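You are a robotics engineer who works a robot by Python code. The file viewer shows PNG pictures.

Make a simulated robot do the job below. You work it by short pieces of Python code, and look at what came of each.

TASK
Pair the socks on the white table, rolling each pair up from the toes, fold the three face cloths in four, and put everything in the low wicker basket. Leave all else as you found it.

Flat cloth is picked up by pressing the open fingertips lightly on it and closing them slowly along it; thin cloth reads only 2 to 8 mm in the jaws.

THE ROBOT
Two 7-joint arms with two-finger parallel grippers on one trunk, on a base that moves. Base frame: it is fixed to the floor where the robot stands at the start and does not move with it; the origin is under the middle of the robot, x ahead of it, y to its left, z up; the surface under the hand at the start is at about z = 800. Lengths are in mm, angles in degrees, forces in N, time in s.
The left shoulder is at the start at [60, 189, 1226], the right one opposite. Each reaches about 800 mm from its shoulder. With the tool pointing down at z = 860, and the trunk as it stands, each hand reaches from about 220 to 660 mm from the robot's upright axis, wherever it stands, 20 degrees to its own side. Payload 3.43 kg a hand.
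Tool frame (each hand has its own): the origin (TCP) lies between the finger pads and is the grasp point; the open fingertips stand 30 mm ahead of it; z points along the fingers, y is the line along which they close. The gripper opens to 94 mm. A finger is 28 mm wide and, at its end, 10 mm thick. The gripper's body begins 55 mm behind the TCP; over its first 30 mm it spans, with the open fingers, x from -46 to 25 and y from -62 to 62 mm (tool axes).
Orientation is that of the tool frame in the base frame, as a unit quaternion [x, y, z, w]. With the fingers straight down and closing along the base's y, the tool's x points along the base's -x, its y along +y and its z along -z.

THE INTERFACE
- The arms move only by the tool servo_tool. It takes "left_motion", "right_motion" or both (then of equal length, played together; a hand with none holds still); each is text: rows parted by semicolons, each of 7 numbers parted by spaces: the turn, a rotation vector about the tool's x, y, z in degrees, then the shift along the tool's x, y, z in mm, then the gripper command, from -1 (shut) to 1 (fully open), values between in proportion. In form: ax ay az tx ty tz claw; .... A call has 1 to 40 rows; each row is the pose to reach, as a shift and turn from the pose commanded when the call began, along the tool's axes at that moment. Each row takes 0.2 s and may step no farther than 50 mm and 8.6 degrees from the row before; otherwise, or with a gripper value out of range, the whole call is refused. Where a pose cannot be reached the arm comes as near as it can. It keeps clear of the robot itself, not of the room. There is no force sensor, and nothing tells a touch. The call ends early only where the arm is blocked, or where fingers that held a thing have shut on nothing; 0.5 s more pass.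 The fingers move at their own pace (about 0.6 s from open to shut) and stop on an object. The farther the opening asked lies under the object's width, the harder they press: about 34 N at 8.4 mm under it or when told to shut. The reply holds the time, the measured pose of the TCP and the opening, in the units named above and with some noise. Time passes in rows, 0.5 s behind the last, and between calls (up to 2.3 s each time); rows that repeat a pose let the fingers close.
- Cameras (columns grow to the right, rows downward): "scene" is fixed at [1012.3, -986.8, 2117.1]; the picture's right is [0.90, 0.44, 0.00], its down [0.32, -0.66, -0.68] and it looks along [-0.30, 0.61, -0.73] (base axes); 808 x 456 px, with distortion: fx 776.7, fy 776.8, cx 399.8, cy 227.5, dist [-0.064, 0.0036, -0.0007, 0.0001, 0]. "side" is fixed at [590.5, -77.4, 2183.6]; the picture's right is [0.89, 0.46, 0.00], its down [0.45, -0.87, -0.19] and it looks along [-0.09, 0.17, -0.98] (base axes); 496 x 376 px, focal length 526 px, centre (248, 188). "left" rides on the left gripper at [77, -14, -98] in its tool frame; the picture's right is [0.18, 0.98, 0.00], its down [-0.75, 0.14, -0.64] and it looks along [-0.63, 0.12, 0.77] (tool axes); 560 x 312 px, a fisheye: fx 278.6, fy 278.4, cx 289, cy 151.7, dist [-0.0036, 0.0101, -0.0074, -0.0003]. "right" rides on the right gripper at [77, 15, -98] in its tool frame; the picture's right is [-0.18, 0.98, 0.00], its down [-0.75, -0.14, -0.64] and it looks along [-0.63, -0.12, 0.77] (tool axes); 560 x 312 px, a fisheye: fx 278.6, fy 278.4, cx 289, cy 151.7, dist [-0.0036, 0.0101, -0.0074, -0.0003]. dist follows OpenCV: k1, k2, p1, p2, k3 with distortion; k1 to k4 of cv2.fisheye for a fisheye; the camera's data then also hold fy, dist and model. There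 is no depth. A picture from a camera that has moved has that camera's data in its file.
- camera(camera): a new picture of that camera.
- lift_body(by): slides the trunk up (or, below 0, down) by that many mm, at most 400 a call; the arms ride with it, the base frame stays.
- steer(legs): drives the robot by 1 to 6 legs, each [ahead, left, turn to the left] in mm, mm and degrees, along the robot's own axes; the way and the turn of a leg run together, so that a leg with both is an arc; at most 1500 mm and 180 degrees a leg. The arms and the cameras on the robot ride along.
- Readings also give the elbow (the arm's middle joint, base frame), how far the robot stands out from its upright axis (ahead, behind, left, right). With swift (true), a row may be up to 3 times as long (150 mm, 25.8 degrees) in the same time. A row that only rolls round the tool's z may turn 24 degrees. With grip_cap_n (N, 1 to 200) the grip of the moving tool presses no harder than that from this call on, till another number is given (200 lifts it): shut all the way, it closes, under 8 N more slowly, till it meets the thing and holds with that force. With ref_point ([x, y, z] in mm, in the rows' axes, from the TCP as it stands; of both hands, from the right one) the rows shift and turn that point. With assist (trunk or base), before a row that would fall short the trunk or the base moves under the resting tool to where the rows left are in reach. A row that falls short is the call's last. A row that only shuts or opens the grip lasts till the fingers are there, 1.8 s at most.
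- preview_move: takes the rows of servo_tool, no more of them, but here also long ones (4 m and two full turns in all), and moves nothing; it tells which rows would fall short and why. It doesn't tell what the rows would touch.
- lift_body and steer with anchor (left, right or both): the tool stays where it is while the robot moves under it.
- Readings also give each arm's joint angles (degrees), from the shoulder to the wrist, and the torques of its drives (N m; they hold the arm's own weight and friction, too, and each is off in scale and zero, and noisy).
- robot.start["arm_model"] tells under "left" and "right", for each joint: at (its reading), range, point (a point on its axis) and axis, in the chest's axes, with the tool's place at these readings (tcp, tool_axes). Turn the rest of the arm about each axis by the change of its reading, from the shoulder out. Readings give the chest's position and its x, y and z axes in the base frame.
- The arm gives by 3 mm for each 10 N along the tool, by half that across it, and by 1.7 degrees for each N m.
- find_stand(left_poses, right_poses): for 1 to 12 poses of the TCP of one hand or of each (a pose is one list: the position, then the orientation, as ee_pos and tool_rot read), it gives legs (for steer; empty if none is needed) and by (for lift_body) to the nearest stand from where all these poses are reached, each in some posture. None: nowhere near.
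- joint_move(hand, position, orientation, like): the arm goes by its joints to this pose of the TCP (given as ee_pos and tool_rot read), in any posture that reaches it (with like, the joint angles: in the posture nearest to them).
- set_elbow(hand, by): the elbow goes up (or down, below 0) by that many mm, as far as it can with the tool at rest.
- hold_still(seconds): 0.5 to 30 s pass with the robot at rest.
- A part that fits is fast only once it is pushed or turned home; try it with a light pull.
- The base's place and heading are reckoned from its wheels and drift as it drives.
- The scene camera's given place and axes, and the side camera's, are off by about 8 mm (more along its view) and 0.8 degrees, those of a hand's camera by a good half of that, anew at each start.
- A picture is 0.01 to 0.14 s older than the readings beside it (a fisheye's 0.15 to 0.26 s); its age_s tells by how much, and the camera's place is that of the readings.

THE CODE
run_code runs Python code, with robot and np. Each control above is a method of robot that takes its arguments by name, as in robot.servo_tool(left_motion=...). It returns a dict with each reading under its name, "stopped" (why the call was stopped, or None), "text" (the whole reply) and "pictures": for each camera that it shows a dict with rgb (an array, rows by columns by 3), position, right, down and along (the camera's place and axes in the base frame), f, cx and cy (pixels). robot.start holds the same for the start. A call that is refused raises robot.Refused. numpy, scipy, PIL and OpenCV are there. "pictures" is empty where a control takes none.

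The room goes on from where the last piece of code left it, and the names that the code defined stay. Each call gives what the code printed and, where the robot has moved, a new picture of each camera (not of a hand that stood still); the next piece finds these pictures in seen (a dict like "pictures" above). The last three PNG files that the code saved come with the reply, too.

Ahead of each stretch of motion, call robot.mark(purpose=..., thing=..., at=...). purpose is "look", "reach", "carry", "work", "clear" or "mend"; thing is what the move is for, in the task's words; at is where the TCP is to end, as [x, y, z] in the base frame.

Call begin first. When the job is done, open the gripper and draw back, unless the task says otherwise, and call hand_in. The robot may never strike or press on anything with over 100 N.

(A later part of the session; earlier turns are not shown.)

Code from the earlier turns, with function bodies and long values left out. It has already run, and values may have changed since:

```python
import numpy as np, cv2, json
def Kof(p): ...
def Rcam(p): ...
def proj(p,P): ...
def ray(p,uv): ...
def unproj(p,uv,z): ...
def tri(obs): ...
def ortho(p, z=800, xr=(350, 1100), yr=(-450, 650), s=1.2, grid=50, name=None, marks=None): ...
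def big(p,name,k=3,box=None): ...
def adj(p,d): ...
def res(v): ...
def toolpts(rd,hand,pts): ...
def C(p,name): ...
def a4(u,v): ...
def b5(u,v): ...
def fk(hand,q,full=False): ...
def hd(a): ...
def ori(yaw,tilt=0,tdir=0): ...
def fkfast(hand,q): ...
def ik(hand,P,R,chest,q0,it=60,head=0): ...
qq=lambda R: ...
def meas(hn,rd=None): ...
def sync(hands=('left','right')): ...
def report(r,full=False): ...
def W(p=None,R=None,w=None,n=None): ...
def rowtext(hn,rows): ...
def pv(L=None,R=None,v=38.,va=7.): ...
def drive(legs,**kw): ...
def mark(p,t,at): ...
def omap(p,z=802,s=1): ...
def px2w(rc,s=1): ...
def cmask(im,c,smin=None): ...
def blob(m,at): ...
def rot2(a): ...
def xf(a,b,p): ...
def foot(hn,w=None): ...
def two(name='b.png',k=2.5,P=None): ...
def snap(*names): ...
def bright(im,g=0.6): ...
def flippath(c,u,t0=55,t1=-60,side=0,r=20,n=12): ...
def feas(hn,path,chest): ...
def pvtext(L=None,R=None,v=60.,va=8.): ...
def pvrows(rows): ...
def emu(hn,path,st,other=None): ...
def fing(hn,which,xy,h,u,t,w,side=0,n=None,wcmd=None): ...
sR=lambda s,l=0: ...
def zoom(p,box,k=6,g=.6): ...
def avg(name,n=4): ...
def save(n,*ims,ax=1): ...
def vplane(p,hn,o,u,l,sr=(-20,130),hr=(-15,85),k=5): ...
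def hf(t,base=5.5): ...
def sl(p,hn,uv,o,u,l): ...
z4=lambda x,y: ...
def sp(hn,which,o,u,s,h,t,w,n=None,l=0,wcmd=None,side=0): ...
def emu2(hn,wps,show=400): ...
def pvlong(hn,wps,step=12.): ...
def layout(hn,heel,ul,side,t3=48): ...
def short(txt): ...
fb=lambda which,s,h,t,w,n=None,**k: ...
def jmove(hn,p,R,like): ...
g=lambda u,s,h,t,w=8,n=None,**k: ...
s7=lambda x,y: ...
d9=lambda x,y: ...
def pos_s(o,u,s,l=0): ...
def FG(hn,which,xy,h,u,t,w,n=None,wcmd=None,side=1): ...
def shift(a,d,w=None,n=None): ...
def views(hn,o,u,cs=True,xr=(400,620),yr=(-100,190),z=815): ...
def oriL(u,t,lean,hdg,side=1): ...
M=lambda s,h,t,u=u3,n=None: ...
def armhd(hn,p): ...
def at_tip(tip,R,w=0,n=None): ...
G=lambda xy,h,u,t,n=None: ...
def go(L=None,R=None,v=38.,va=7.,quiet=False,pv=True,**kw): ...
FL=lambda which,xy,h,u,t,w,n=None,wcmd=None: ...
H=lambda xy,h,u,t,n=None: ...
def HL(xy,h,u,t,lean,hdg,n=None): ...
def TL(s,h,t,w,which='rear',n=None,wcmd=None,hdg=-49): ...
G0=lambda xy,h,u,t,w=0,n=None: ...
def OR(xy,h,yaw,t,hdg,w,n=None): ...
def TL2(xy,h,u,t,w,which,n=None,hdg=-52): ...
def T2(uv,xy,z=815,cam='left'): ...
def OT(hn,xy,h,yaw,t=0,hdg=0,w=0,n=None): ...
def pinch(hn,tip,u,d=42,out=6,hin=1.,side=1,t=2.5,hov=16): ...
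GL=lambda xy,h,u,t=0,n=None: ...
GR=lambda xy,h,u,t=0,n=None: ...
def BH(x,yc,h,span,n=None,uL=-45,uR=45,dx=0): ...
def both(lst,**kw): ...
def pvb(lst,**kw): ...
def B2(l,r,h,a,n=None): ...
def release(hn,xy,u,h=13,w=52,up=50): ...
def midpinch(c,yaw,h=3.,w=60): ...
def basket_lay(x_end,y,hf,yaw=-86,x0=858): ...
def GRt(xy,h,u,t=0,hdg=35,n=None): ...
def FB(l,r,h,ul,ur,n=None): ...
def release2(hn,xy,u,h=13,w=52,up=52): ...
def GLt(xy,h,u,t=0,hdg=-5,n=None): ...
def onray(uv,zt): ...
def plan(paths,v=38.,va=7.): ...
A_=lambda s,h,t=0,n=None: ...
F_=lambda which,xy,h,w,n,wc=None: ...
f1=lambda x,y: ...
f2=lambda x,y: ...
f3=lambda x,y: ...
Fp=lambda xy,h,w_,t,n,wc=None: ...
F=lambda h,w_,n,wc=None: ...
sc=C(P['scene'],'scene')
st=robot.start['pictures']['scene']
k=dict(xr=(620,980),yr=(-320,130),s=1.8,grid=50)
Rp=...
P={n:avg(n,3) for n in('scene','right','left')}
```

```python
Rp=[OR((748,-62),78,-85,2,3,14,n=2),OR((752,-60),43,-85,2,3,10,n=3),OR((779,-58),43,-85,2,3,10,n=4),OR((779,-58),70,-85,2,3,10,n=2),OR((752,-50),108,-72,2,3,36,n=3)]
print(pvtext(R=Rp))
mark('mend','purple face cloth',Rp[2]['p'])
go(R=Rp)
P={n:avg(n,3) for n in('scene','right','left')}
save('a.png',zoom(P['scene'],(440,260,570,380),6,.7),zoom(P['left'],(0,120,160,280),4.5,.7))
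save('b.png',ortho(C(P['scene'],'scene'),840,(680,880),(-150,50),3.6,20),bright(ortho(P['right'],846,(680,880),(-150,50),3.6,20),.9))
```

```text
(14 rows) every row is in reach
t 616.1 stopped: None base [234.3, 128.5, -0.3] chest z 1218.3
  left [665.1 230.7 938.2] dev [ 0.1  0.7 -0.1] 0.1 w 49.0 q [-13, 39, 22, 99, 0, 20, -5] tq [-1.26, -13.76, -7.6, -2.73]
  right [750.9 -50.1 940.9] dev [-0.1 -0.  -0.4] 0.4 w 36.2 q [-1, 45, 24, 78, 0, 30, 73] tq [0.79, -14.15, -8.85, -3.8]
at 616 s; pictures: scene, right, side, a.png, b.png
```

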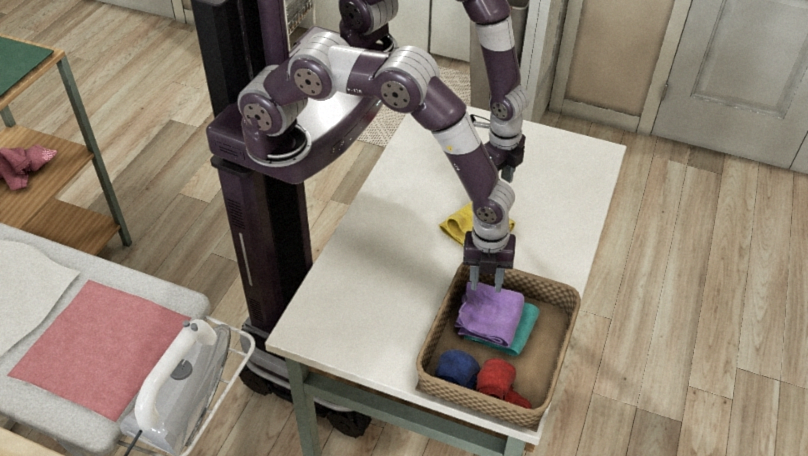

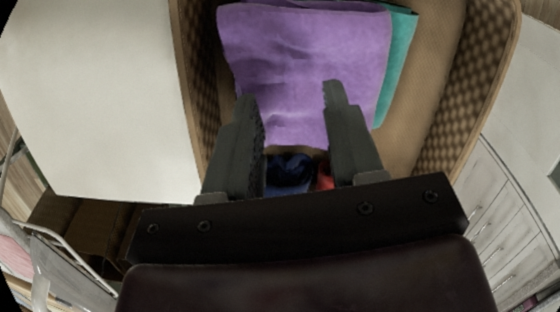

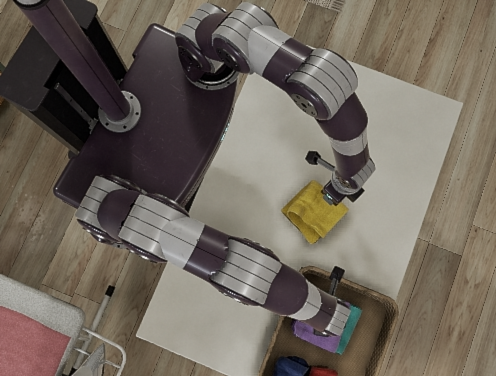

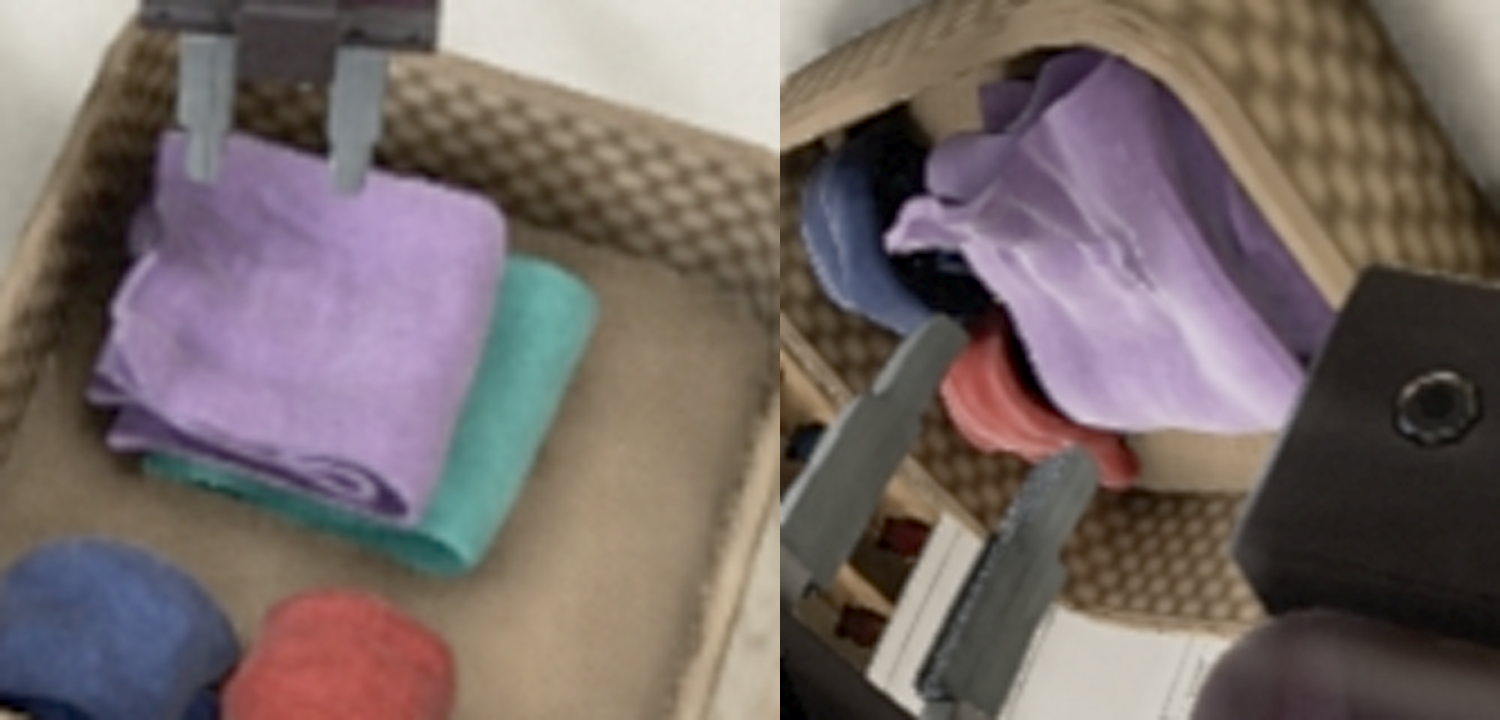

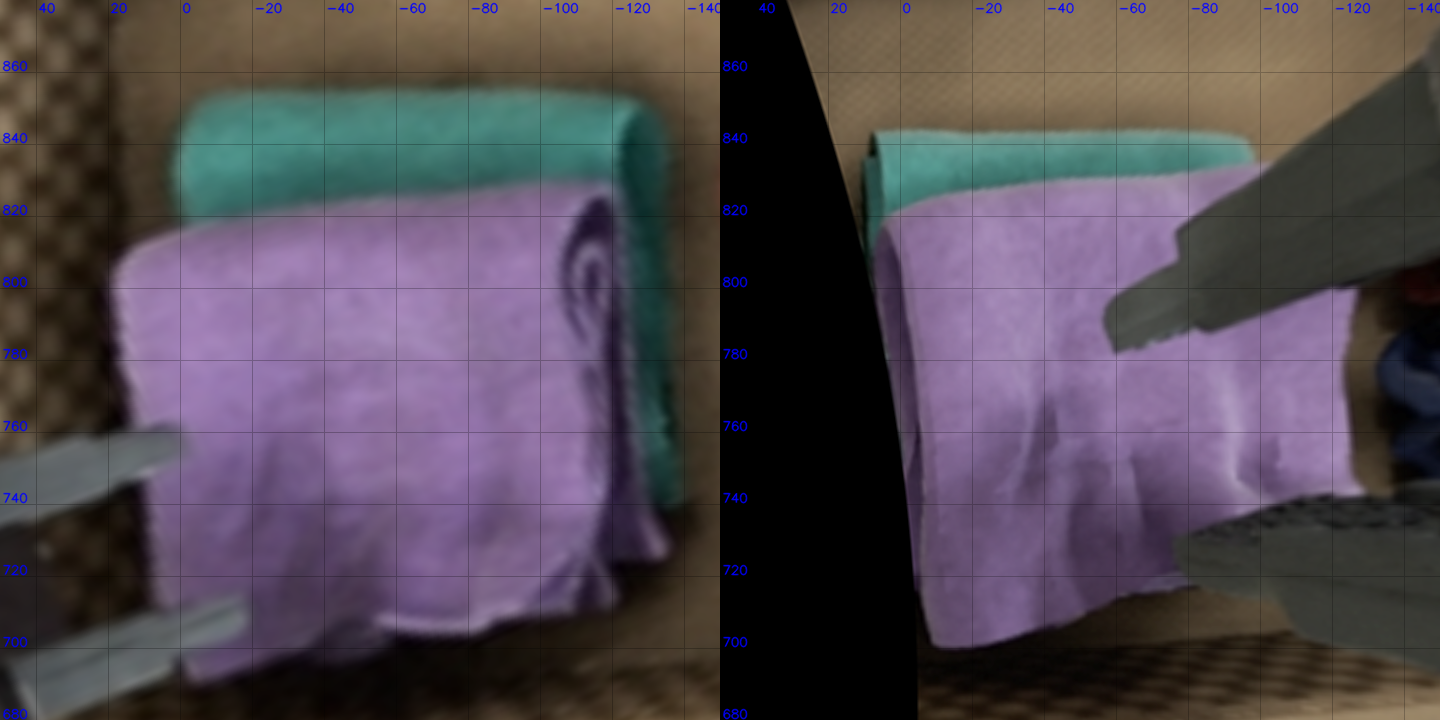

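```python
P={n:avg(n,8) for n in('scene','right','left','side')}
sc=C(P['scene'],'scene'); sd=C(P['side'],'side')
save('e.png',zoom(P['scene'],(445,285,515,355),13,.8),zoom(P['left'],(10,125,90,205),11,.8))
save('f.png',zoom(P['side'],(280,290,350,360),12,.7),zoom(P['right'],(190,0,420,170),4.5,.7))
```

```text
at 616 s; pictures: e.png, f.png
```

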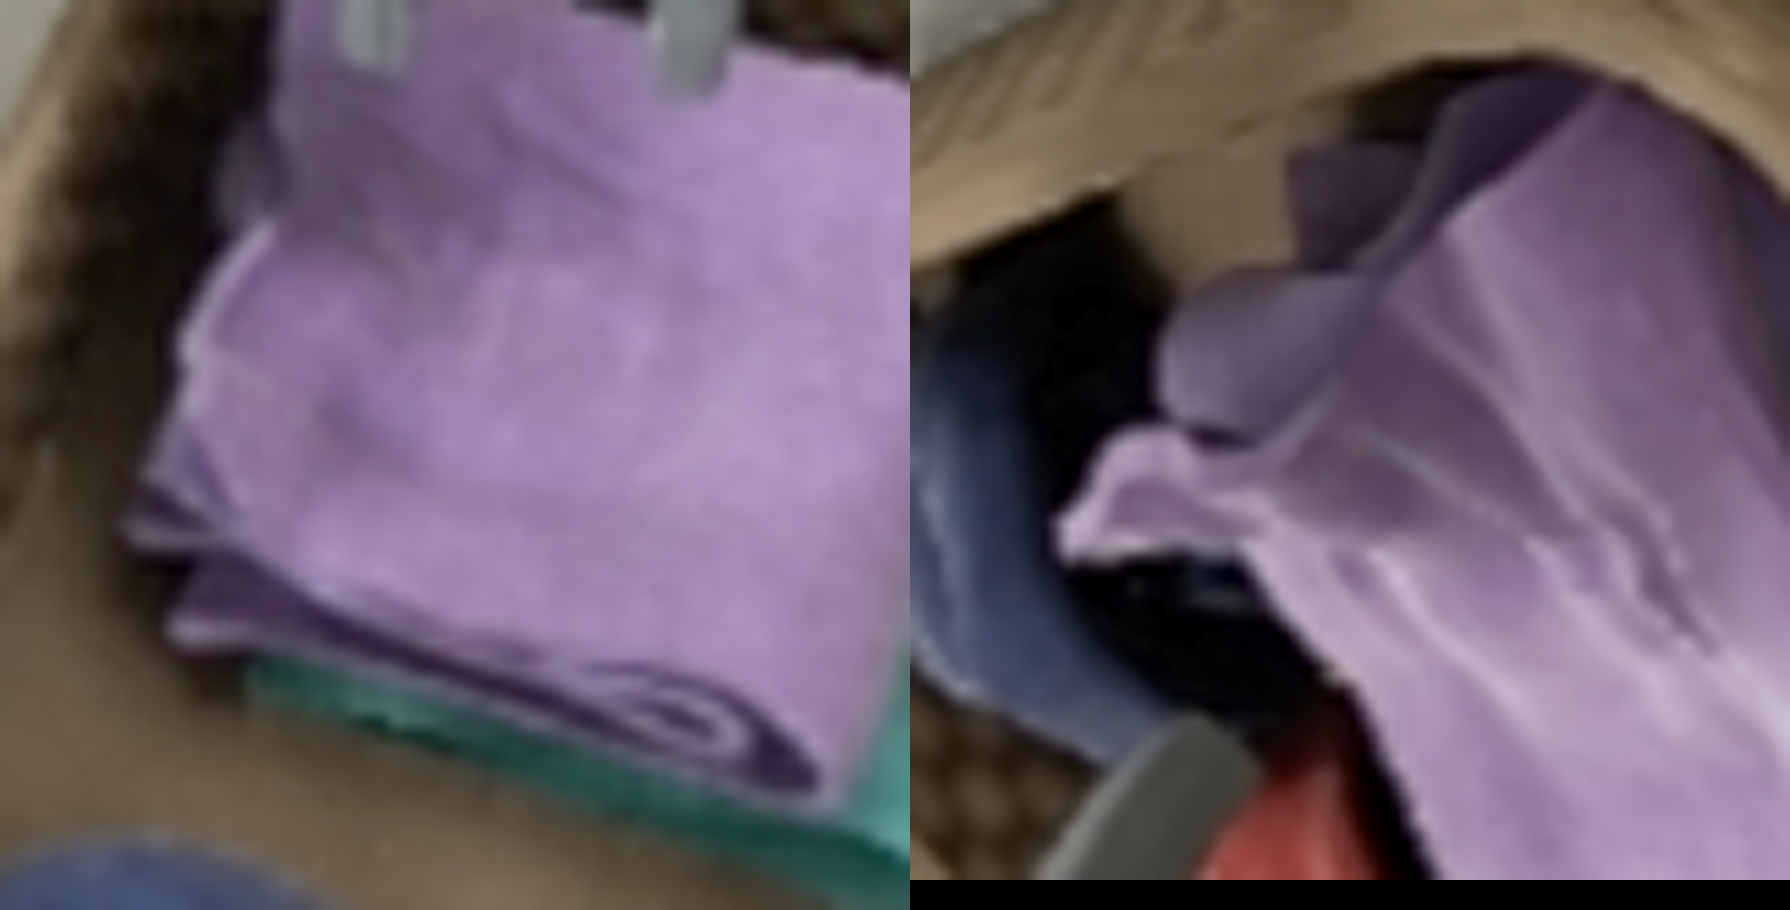

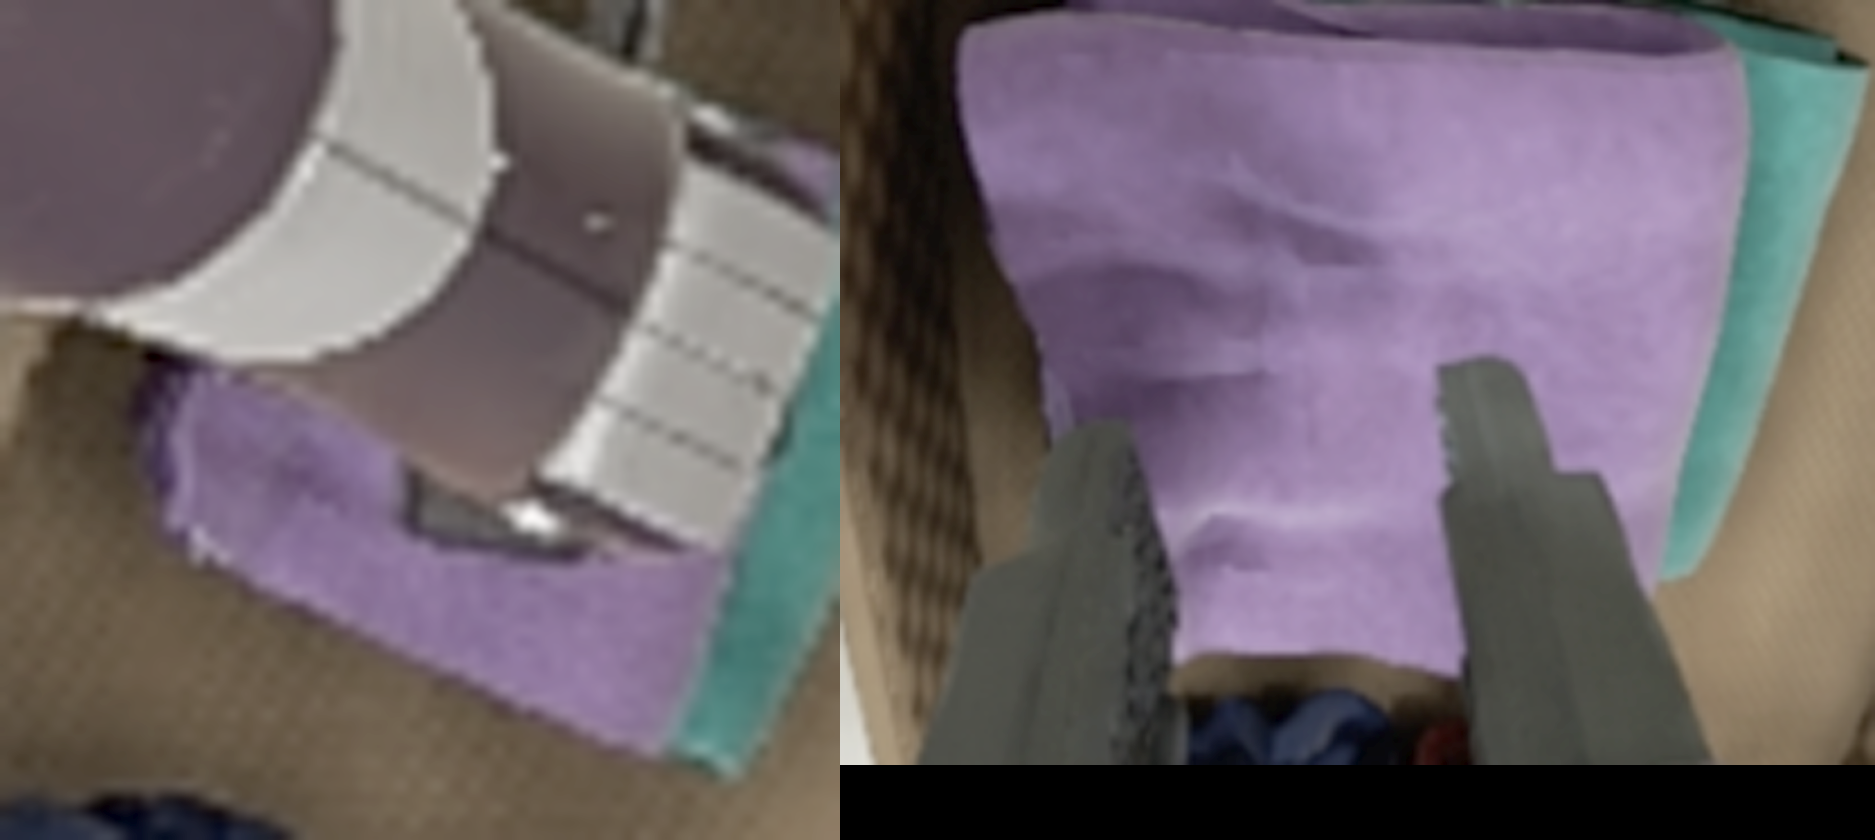

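```python
S_=lambda x,y:(445+x/13-.5,285+y/13-.5); D_=lambda x,y:(280+x/12-.5,290+y/12-.5); L_=lambda x,y:(10+(x-910)/11-.5,125+y/11-.5)
print('L4',tri([(sc,S_(188,372)),(sd,D_(198,552))]),tri([(sc,S_(188,372)),(P['left'],L_(1062,545))]))
for nm,a in (('L3',S_(148,478)),('L2',S_(128,530)),('L1',S_(168,635))):
    print(nm,tri([(sc,a),(sd,D_(185,535))]))
print('loop top',tri([(sc,S_(700,660)),(sd,D_(600,728))]))
```

```text
L4 (array([ 720.9, -118.7,  885.4]), [2.3, 2.3]) (array([ 715.4, -111.5,  873.4]), [0.7, 0.7])
L3 (array([ 718.4, -118.8,  856.8]), [4.3, 4.3])
L2 (array([ 718.1, -119.9,  844.6]), [6.0, 6.0])
L1 (array([ 723.3, -119.6,  819.2]), [3.1, 3.1])
loop top (array([ 807.4, -114.8,  860.1]), [4.2, 4.2])
at 616 s; pictures: none, as the robot has not moved
```

```python
Lp=[OT('left',(640,350),130,-18,0,0,50,n=4),OT('left',(590,480),150,-18,0,0,60,n=5)]
Rp=[OR((735,10),122,-25,2,3,38,n=3),OR((705,85),122,25,0,0,42,n=3),OR((678,160),112,75,0,0,44,n=3)]
print(pvtext(L=Lp,R=Rp,va=18))
mark('reach','yellow face cloth',Rp[-1]['p'])
go(L=Lp,R=Rp,va=17.5,swift=True)
P={n:avg(n,4) for n in('scene','right','left','side')}
k=dict(xr=(530,750),yr=(70,290),s=2.8,grid=20)
save('a.png',ortho(C(P['scene'],'scene'),810,**k),ortho(C(P['side'],'side'),810,**k),bright(ortho(P['right'],814,**k),.9))
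```

```text
(12 rows) every row is in reach
t 619.1 stopped: None base [234.3, 128.5, -0.3] chest z 1218.4
  left [590.5 481.4 977.6] dev [ 0.5  1.4 -0.7] 0.3 w 60.0 q [29, 27, 25, 110, 0, 18, -47] tq [-1.13, -12.03, -6.76, -2.25]
  right [677.9 160.3 945.1] dev [-0.1  0.3 -0.2] 0.2 w 42.3 q [-30, 43, 25, 80, 0, 32, -46] tq [0.96, -14.7, -8.27, -3.45]
at 619 s; pictures: scene, right, left, side, a.png
```

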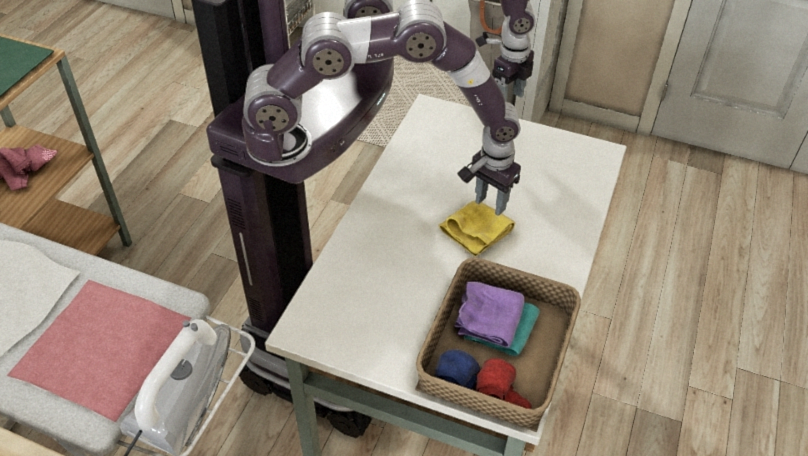

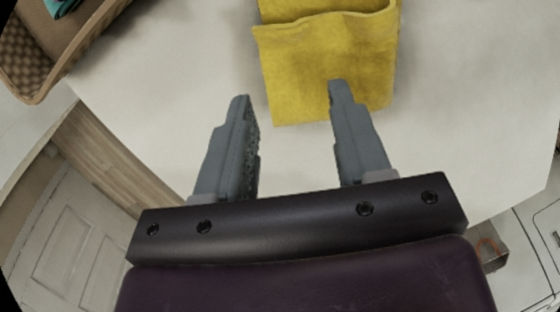

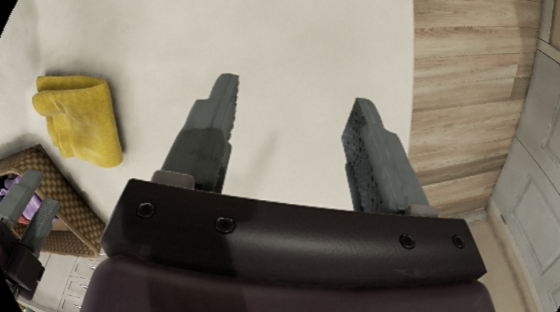

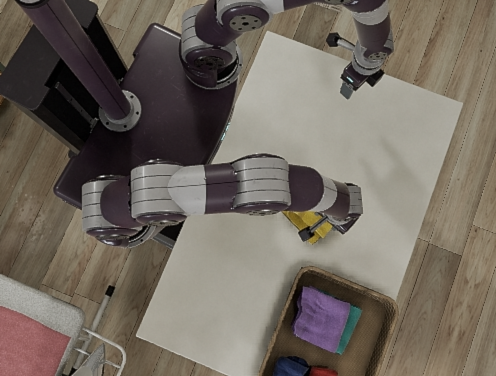

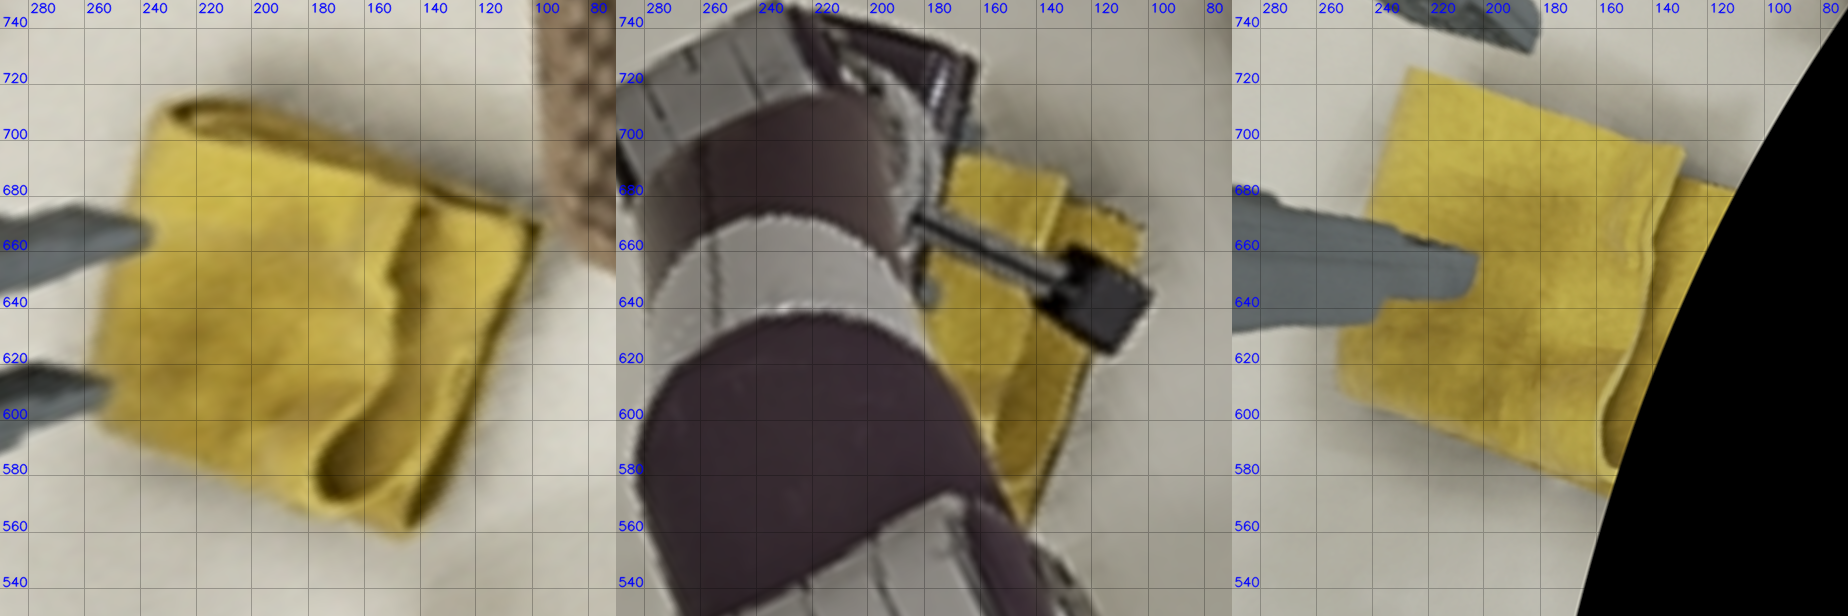

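```python
f=(656,211); uy=255
F=lambda h,w_,n,wc=None,t=7: FG('right','front',f,h,uy,t,w_,n=n,wcmd=wc)
Rp=[OR((668,208),88,120,1,255,44,n=3),F(48,45,3,t=5)]
print(pvtext(R=Rp,va=17))
mark('reach','yellow face cloth',F(11,8,1)['p'])
go(R=Rp,va=17,swift=True)
P={n:avg(n,2) for n in('scene','right')}
im=cv2.resize(P['right']['rgb'],None,fx=2.5,fy=2.5)
pts=[list(pos_s(f,uy,s,l))+[z] for s,z in((0,816),(-45,810)) for l in(-14,0,14)]
for q in proj(P['right'],pts): cv2.circle(im,(int(q[0]*2.5),int(q[1]*2.5)),3,(255,0,0),-1)
save('b.png',im)
```

```text
(6 rows) every row is in reach
t 621.0 stopped: None base [234.3, 128.5, -0.3] chest z 1218.3
  left [590.1 481.8 977.6] dev [ 0.1  1.8 -0.7] 0.2 w 60.0 q [29, 27, 25, 110, 0, 18, -47] tq [-1.89, -11.69, -7.07, -2.48]
  right [662.3 236.1 878.8] dev [-0.2  0.9 -0.4] 0.1 w 45.2 q [-40, 61, 20, 64, -5, 39, -122] tq [0.76, -16.6, -8.55, -3.57]
at 621 s; pictures: scene, right, side, b.png
```

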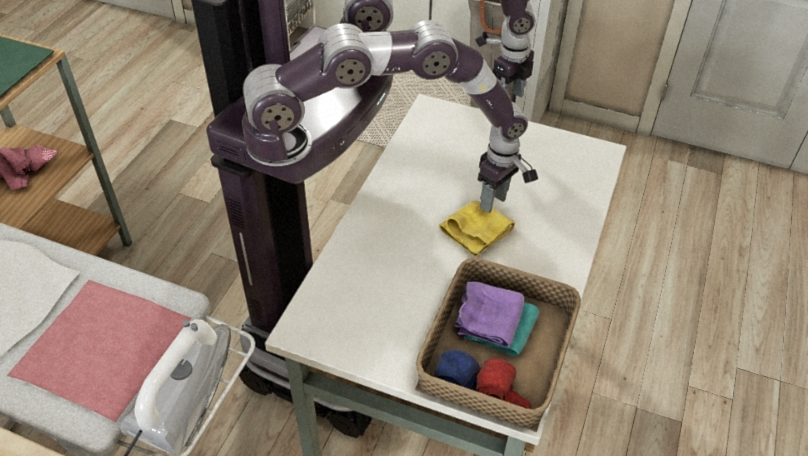

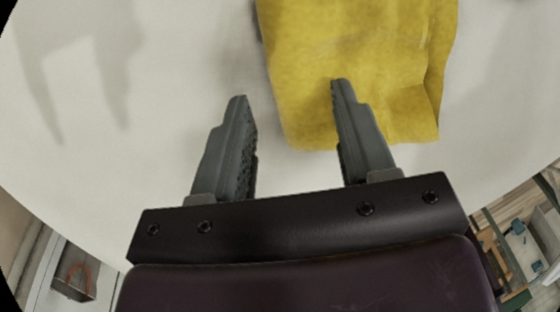

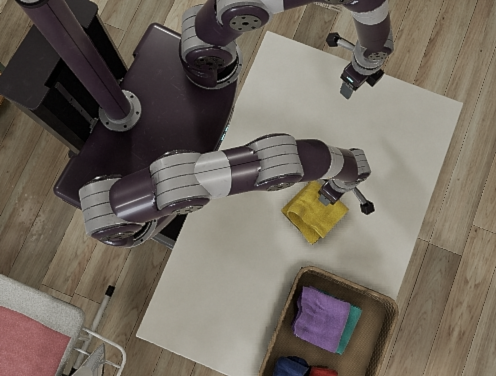

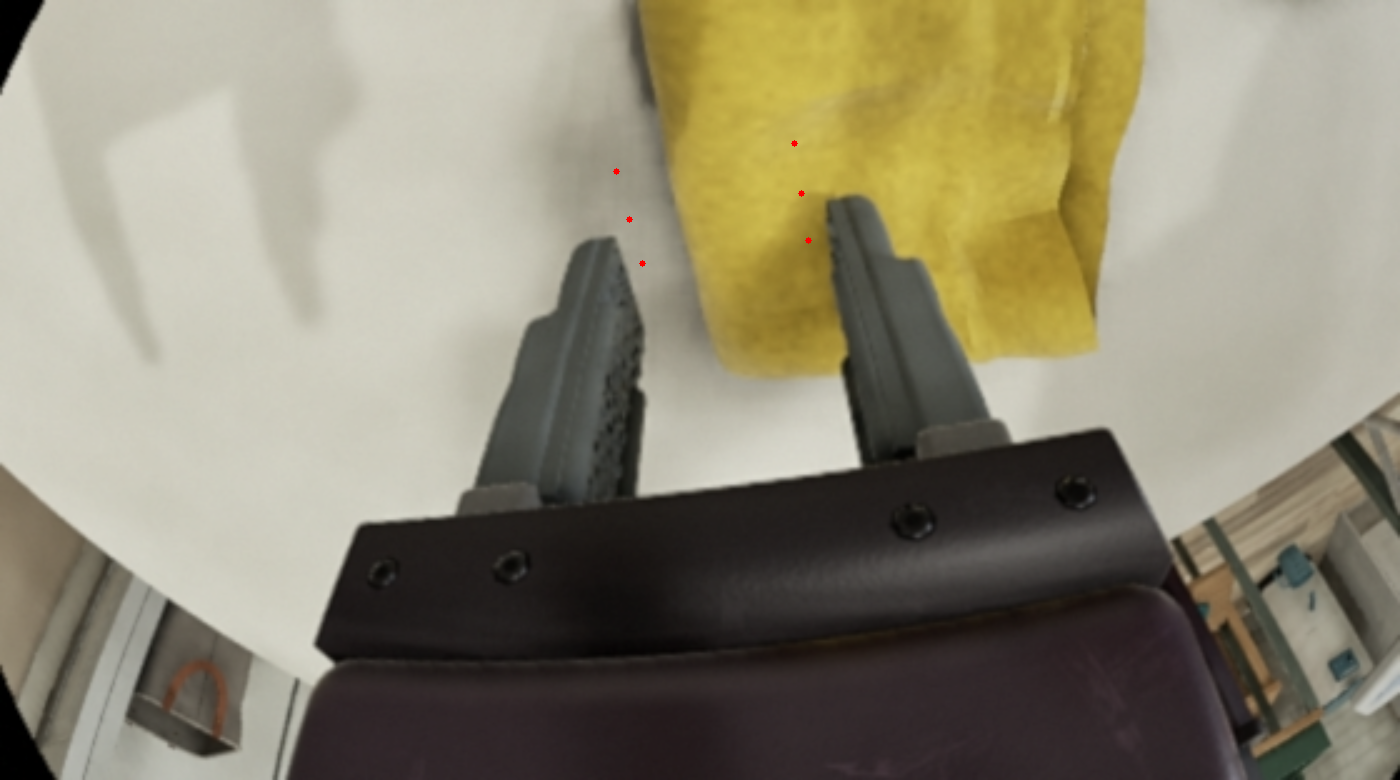

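```python
Rp=[F(11,45,3),F(11,30,2),F(11.5,15,3),F(12,9,2,0),F(12,9,3,0)]
go(R=Rp,grip_cap_n=15)
Rp=[OR((655,205),45,165,4,255,0,n=2),OR((655,190),105,160,0,0,0,n=3),OR((668,178),140,135,3,35,0,n=2),OR((700,165),146,85,5,30,0,n=4),OR((735,145),144,35,6,25,0,n=4),OR((760,125),134,6,6,20,0,n=3)]
print(pvtext(R=Rp,va=14))
mark('carry','yellow face cloth',Rp[-1]['p'])
go(R=Rp,va=14,swift=True)
P={n:avg(n,1) for n in('scene','right','left')}
save('a.png',zoom(P['scene'],(450,180,580,310),6,.7),zoom(P['left'],(0,110,130,240),6,.7))
```

```text
t 624.0 stopped: None base [234.3, 128.5, -0.3] chest z 1218.3
  left [590.2 481.8 977.5] dev [ 0.2  1.8 -0.8] 0.2 w 60.0 q [29, 27, 25, 110, 0, 18, -47] tq [-1.29, -11.71, -7.25, -2.25]
  right [659.7 220.1 846.3] dev [1.6 1.3 1.8] 0.3 w 10.4 q [-39, 66, 21, 62, -7, 38, -120] tq [-0.49, -13.53, -7.24, -3.23]
(18 rows) every row is in reach
t 628.5 stopped: None base [234.3, 128.5, -0.3] chest z 1218.3
  left [590.4 481.9 977.5] dev [ 0.4  1.9 -0.8] 0.2 w 60.0 q [29, 27, 25, 110, 0, 18, -47] tq [-1.51, -12.02, -7.24, -2.6]
  right [757.3 124.5 966.8] dev [ 0.2  0.6 -0.3] 0.1 w 8.7 q [-22, 46, 22, 72, 0, 34, 15] tq [0.65, -15.79, -8.96, -4.27]
at 629 s; pictures: scene, right, side, a.png
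```

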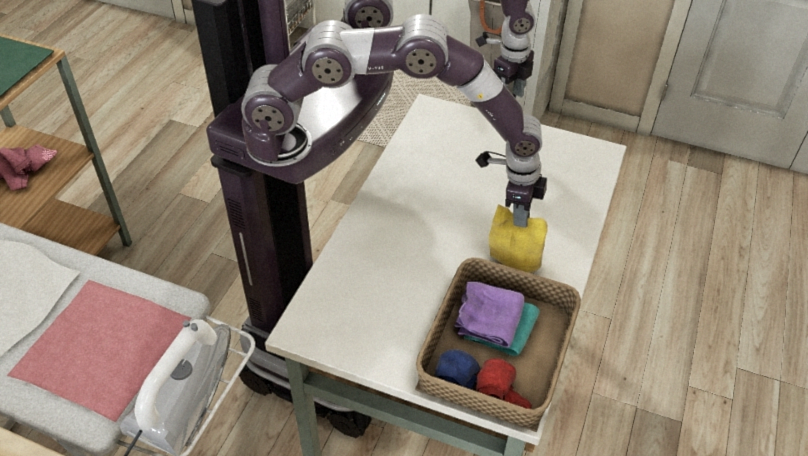

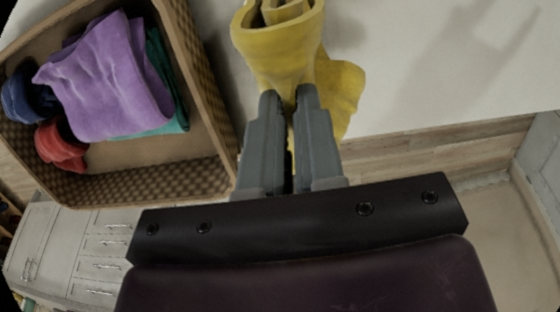

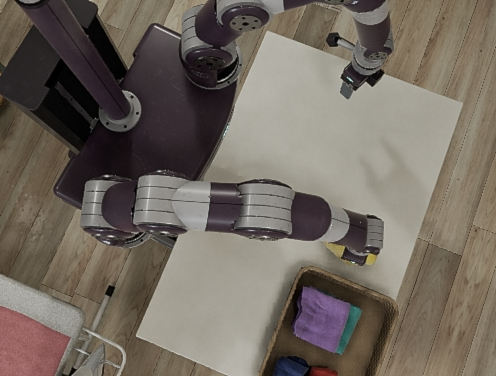

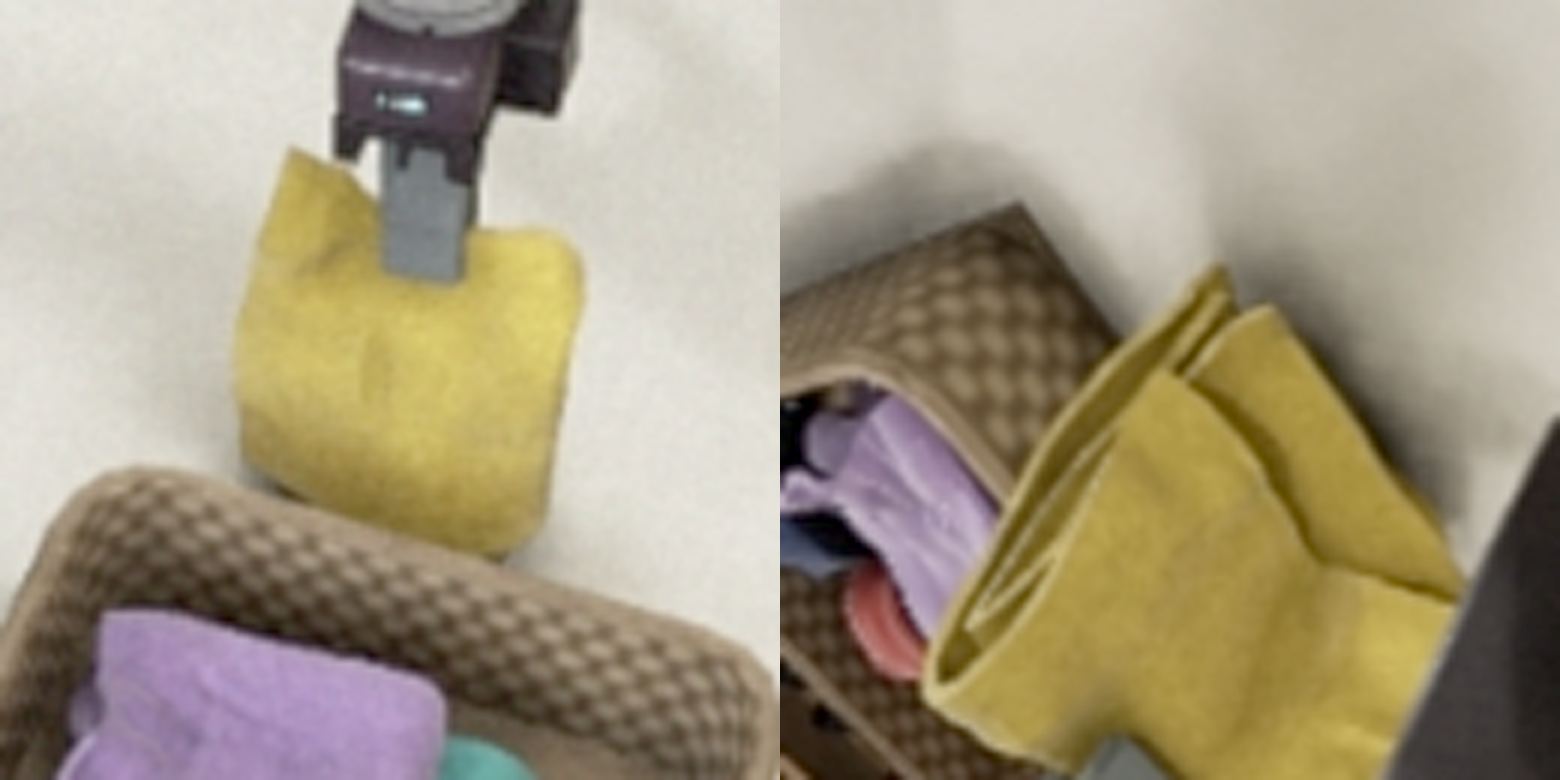

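```python
Rp=[OR((764,75),134,5,5,30,0,n=2),OR((767,25),128,4,5,55,0,n=2),OR((770,-25),112,4,7,80,0,n=3),OR((773,-70),92,4,10,90,0,n=3),OR((775,-96),72,4,12,94,0,n=2),OR((775,-100),52,4,12,94,0,n=2)]
print(pvtext(R=Rp,va=8))
mark('carry','yellow face cloth',Rp[-1]['p'])
go(R=Rp,va=8)
P={n:avg(n,2) for n in('scene','right','left','side')}
save('a.png',zoom(P['scene'],(430,250,570,380),6,.7),zoom(P['left'],(0,130,90,240),7,.7))
save('b.png',cv2.resize(bright(P['right']['rgb'],.75),None,fx=2.5,fy=2.5))
```

```text
(14 rows) every row is in reach
t 632.1 stopped: None base [234.3, 128.5, -0.3] chest z 1218.5
  left [590.  481.3 977.9] dev [ 0.   1.3 -0.4] 0.2 w 60.0 q [29, 27, 25, 110, 0, 18, -47] tq [-2.01, -12.11, -7.19, -2.33]
  right [ 775.8 -107.   886.1] dev [ 0.4 -0.8  1.5] 0.2 w 8.7 q [10, 62, 21, 60, 17, 42, -28] tq [0.89, -14.27, -8.58, -4.17]
at 633 s; pictures: scene, right, side, a.png, b.png
```

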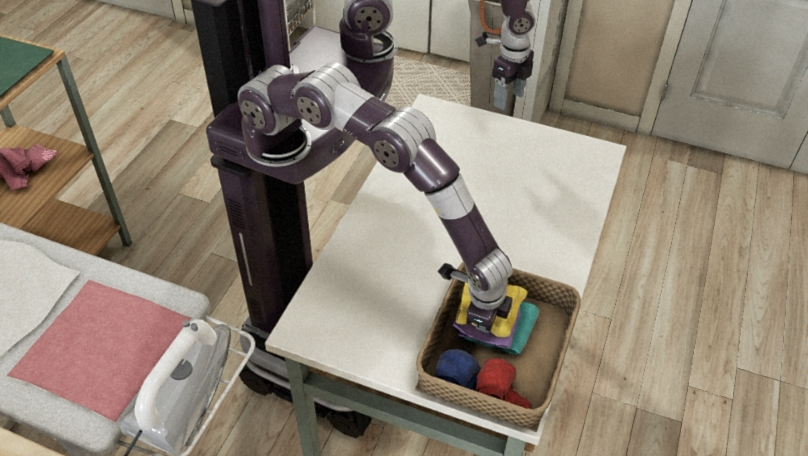

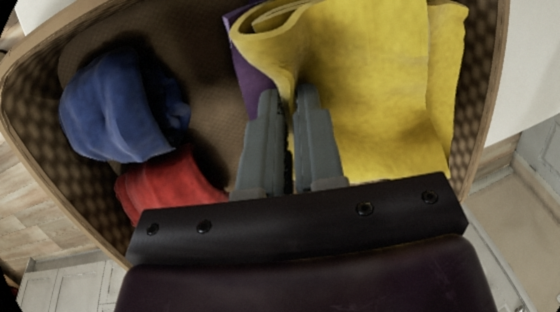

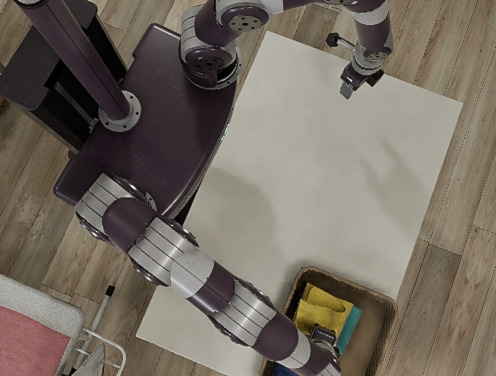

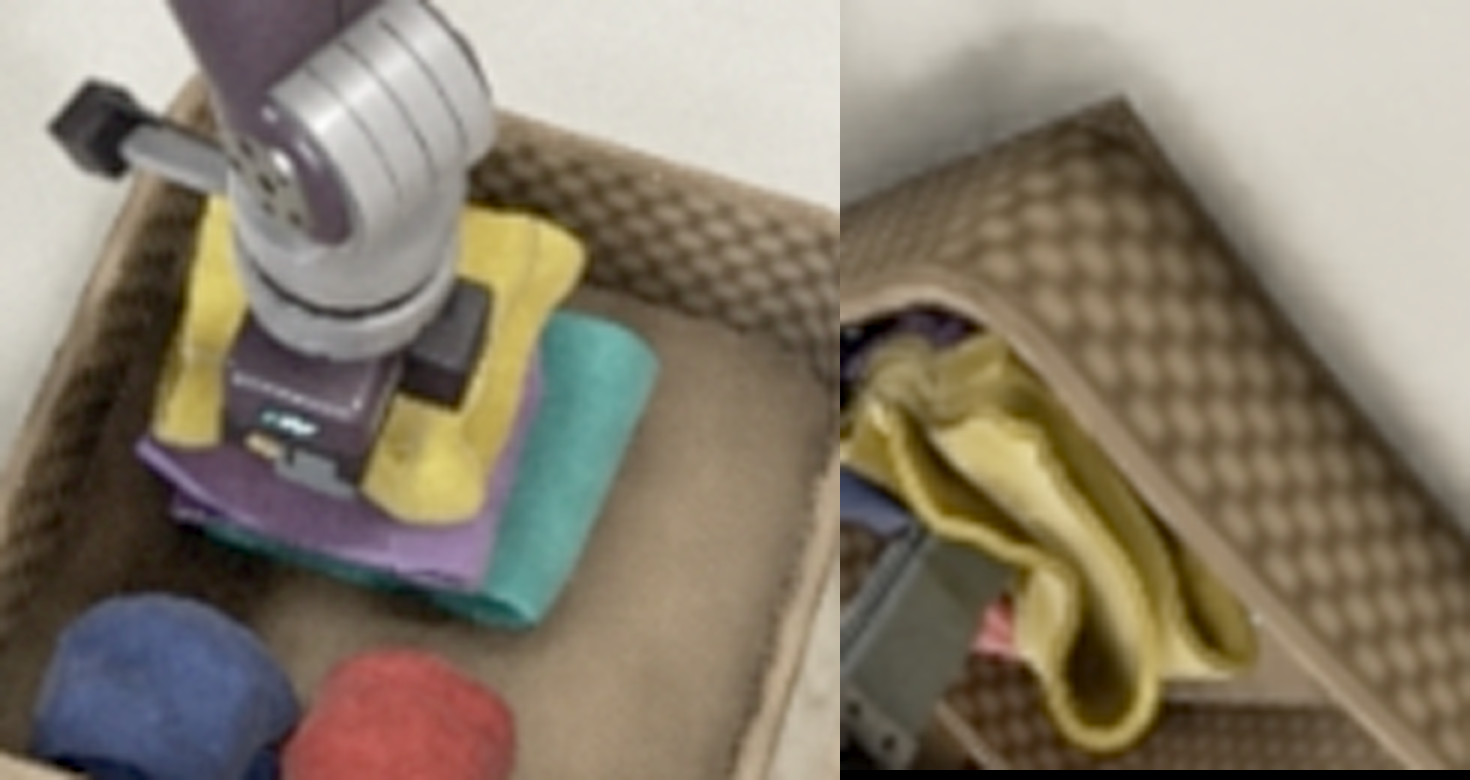

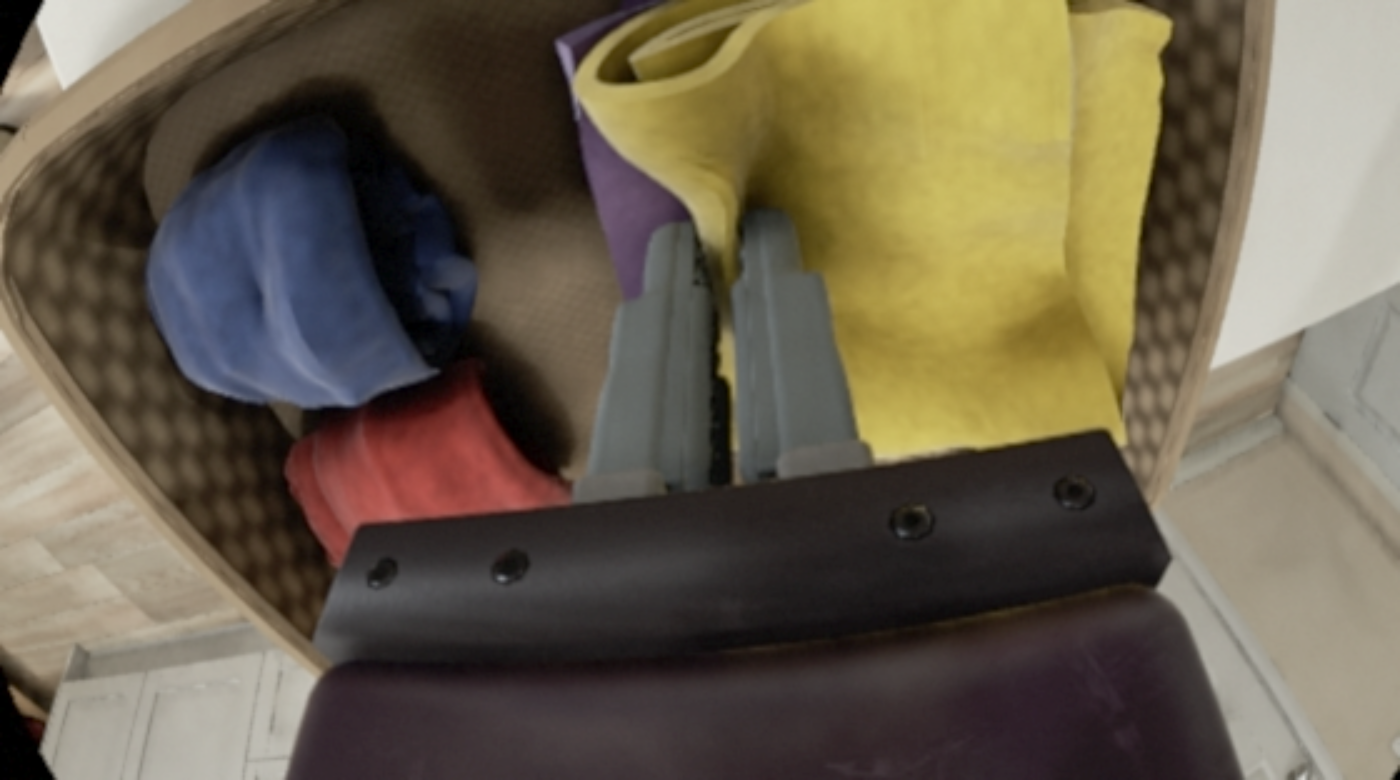

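```python
G=lambda xy,h,t,w,n: fing('right','front',xy,h,94,t,w,side=1,n=n)
Rp=[G((775,-96),58,11,36,3),G((775,-99),95,7,38,2),G((772,-90),135,3,38,2)]
print(pvtext(R=Rp,va=8))
mark('clear','yellow face cloth',Rp[-1]['p'])
go(R=Rp,va=8)
P={n:avg(n,3) for n in('scene','right','left','side')}
save('a.png',zoom(P['scene'],(430,250,570,380),6,.7),zoom(P['left'],(0,130,90,240),7,.7))
k=dict(xr=(670,880),yr=(-170,60),s=3,grid=20)
save('b.png',ortho(C(P['side'],'side'),862,**k),bright(ortho(P['right'],866,**k),.9))
```

```text
(7 rows) every row is in reach
t 634.9 stopped: None base [234.3, 128.5, -0.3] chest z 1218.4
  left [590.2 481.3 978. ] dev [ 0.2  1.3 -0.3] 0.2 w 60.0 q [29, 27, 25, 110, 0, 18, -47] tq [-1.74, -11.78, -7.01, -2.43]
  right [ 773.1 -110.6  967.5] dev [-0.3 -0.1  0.2] 0.3 w 38.6 q [7, 47, 21, 70, 4, 42, -15] tq [0.38, -15.09, -9.26, -4.69]
at 635 s; pictures: scene, right, side, a.png, b.png
```

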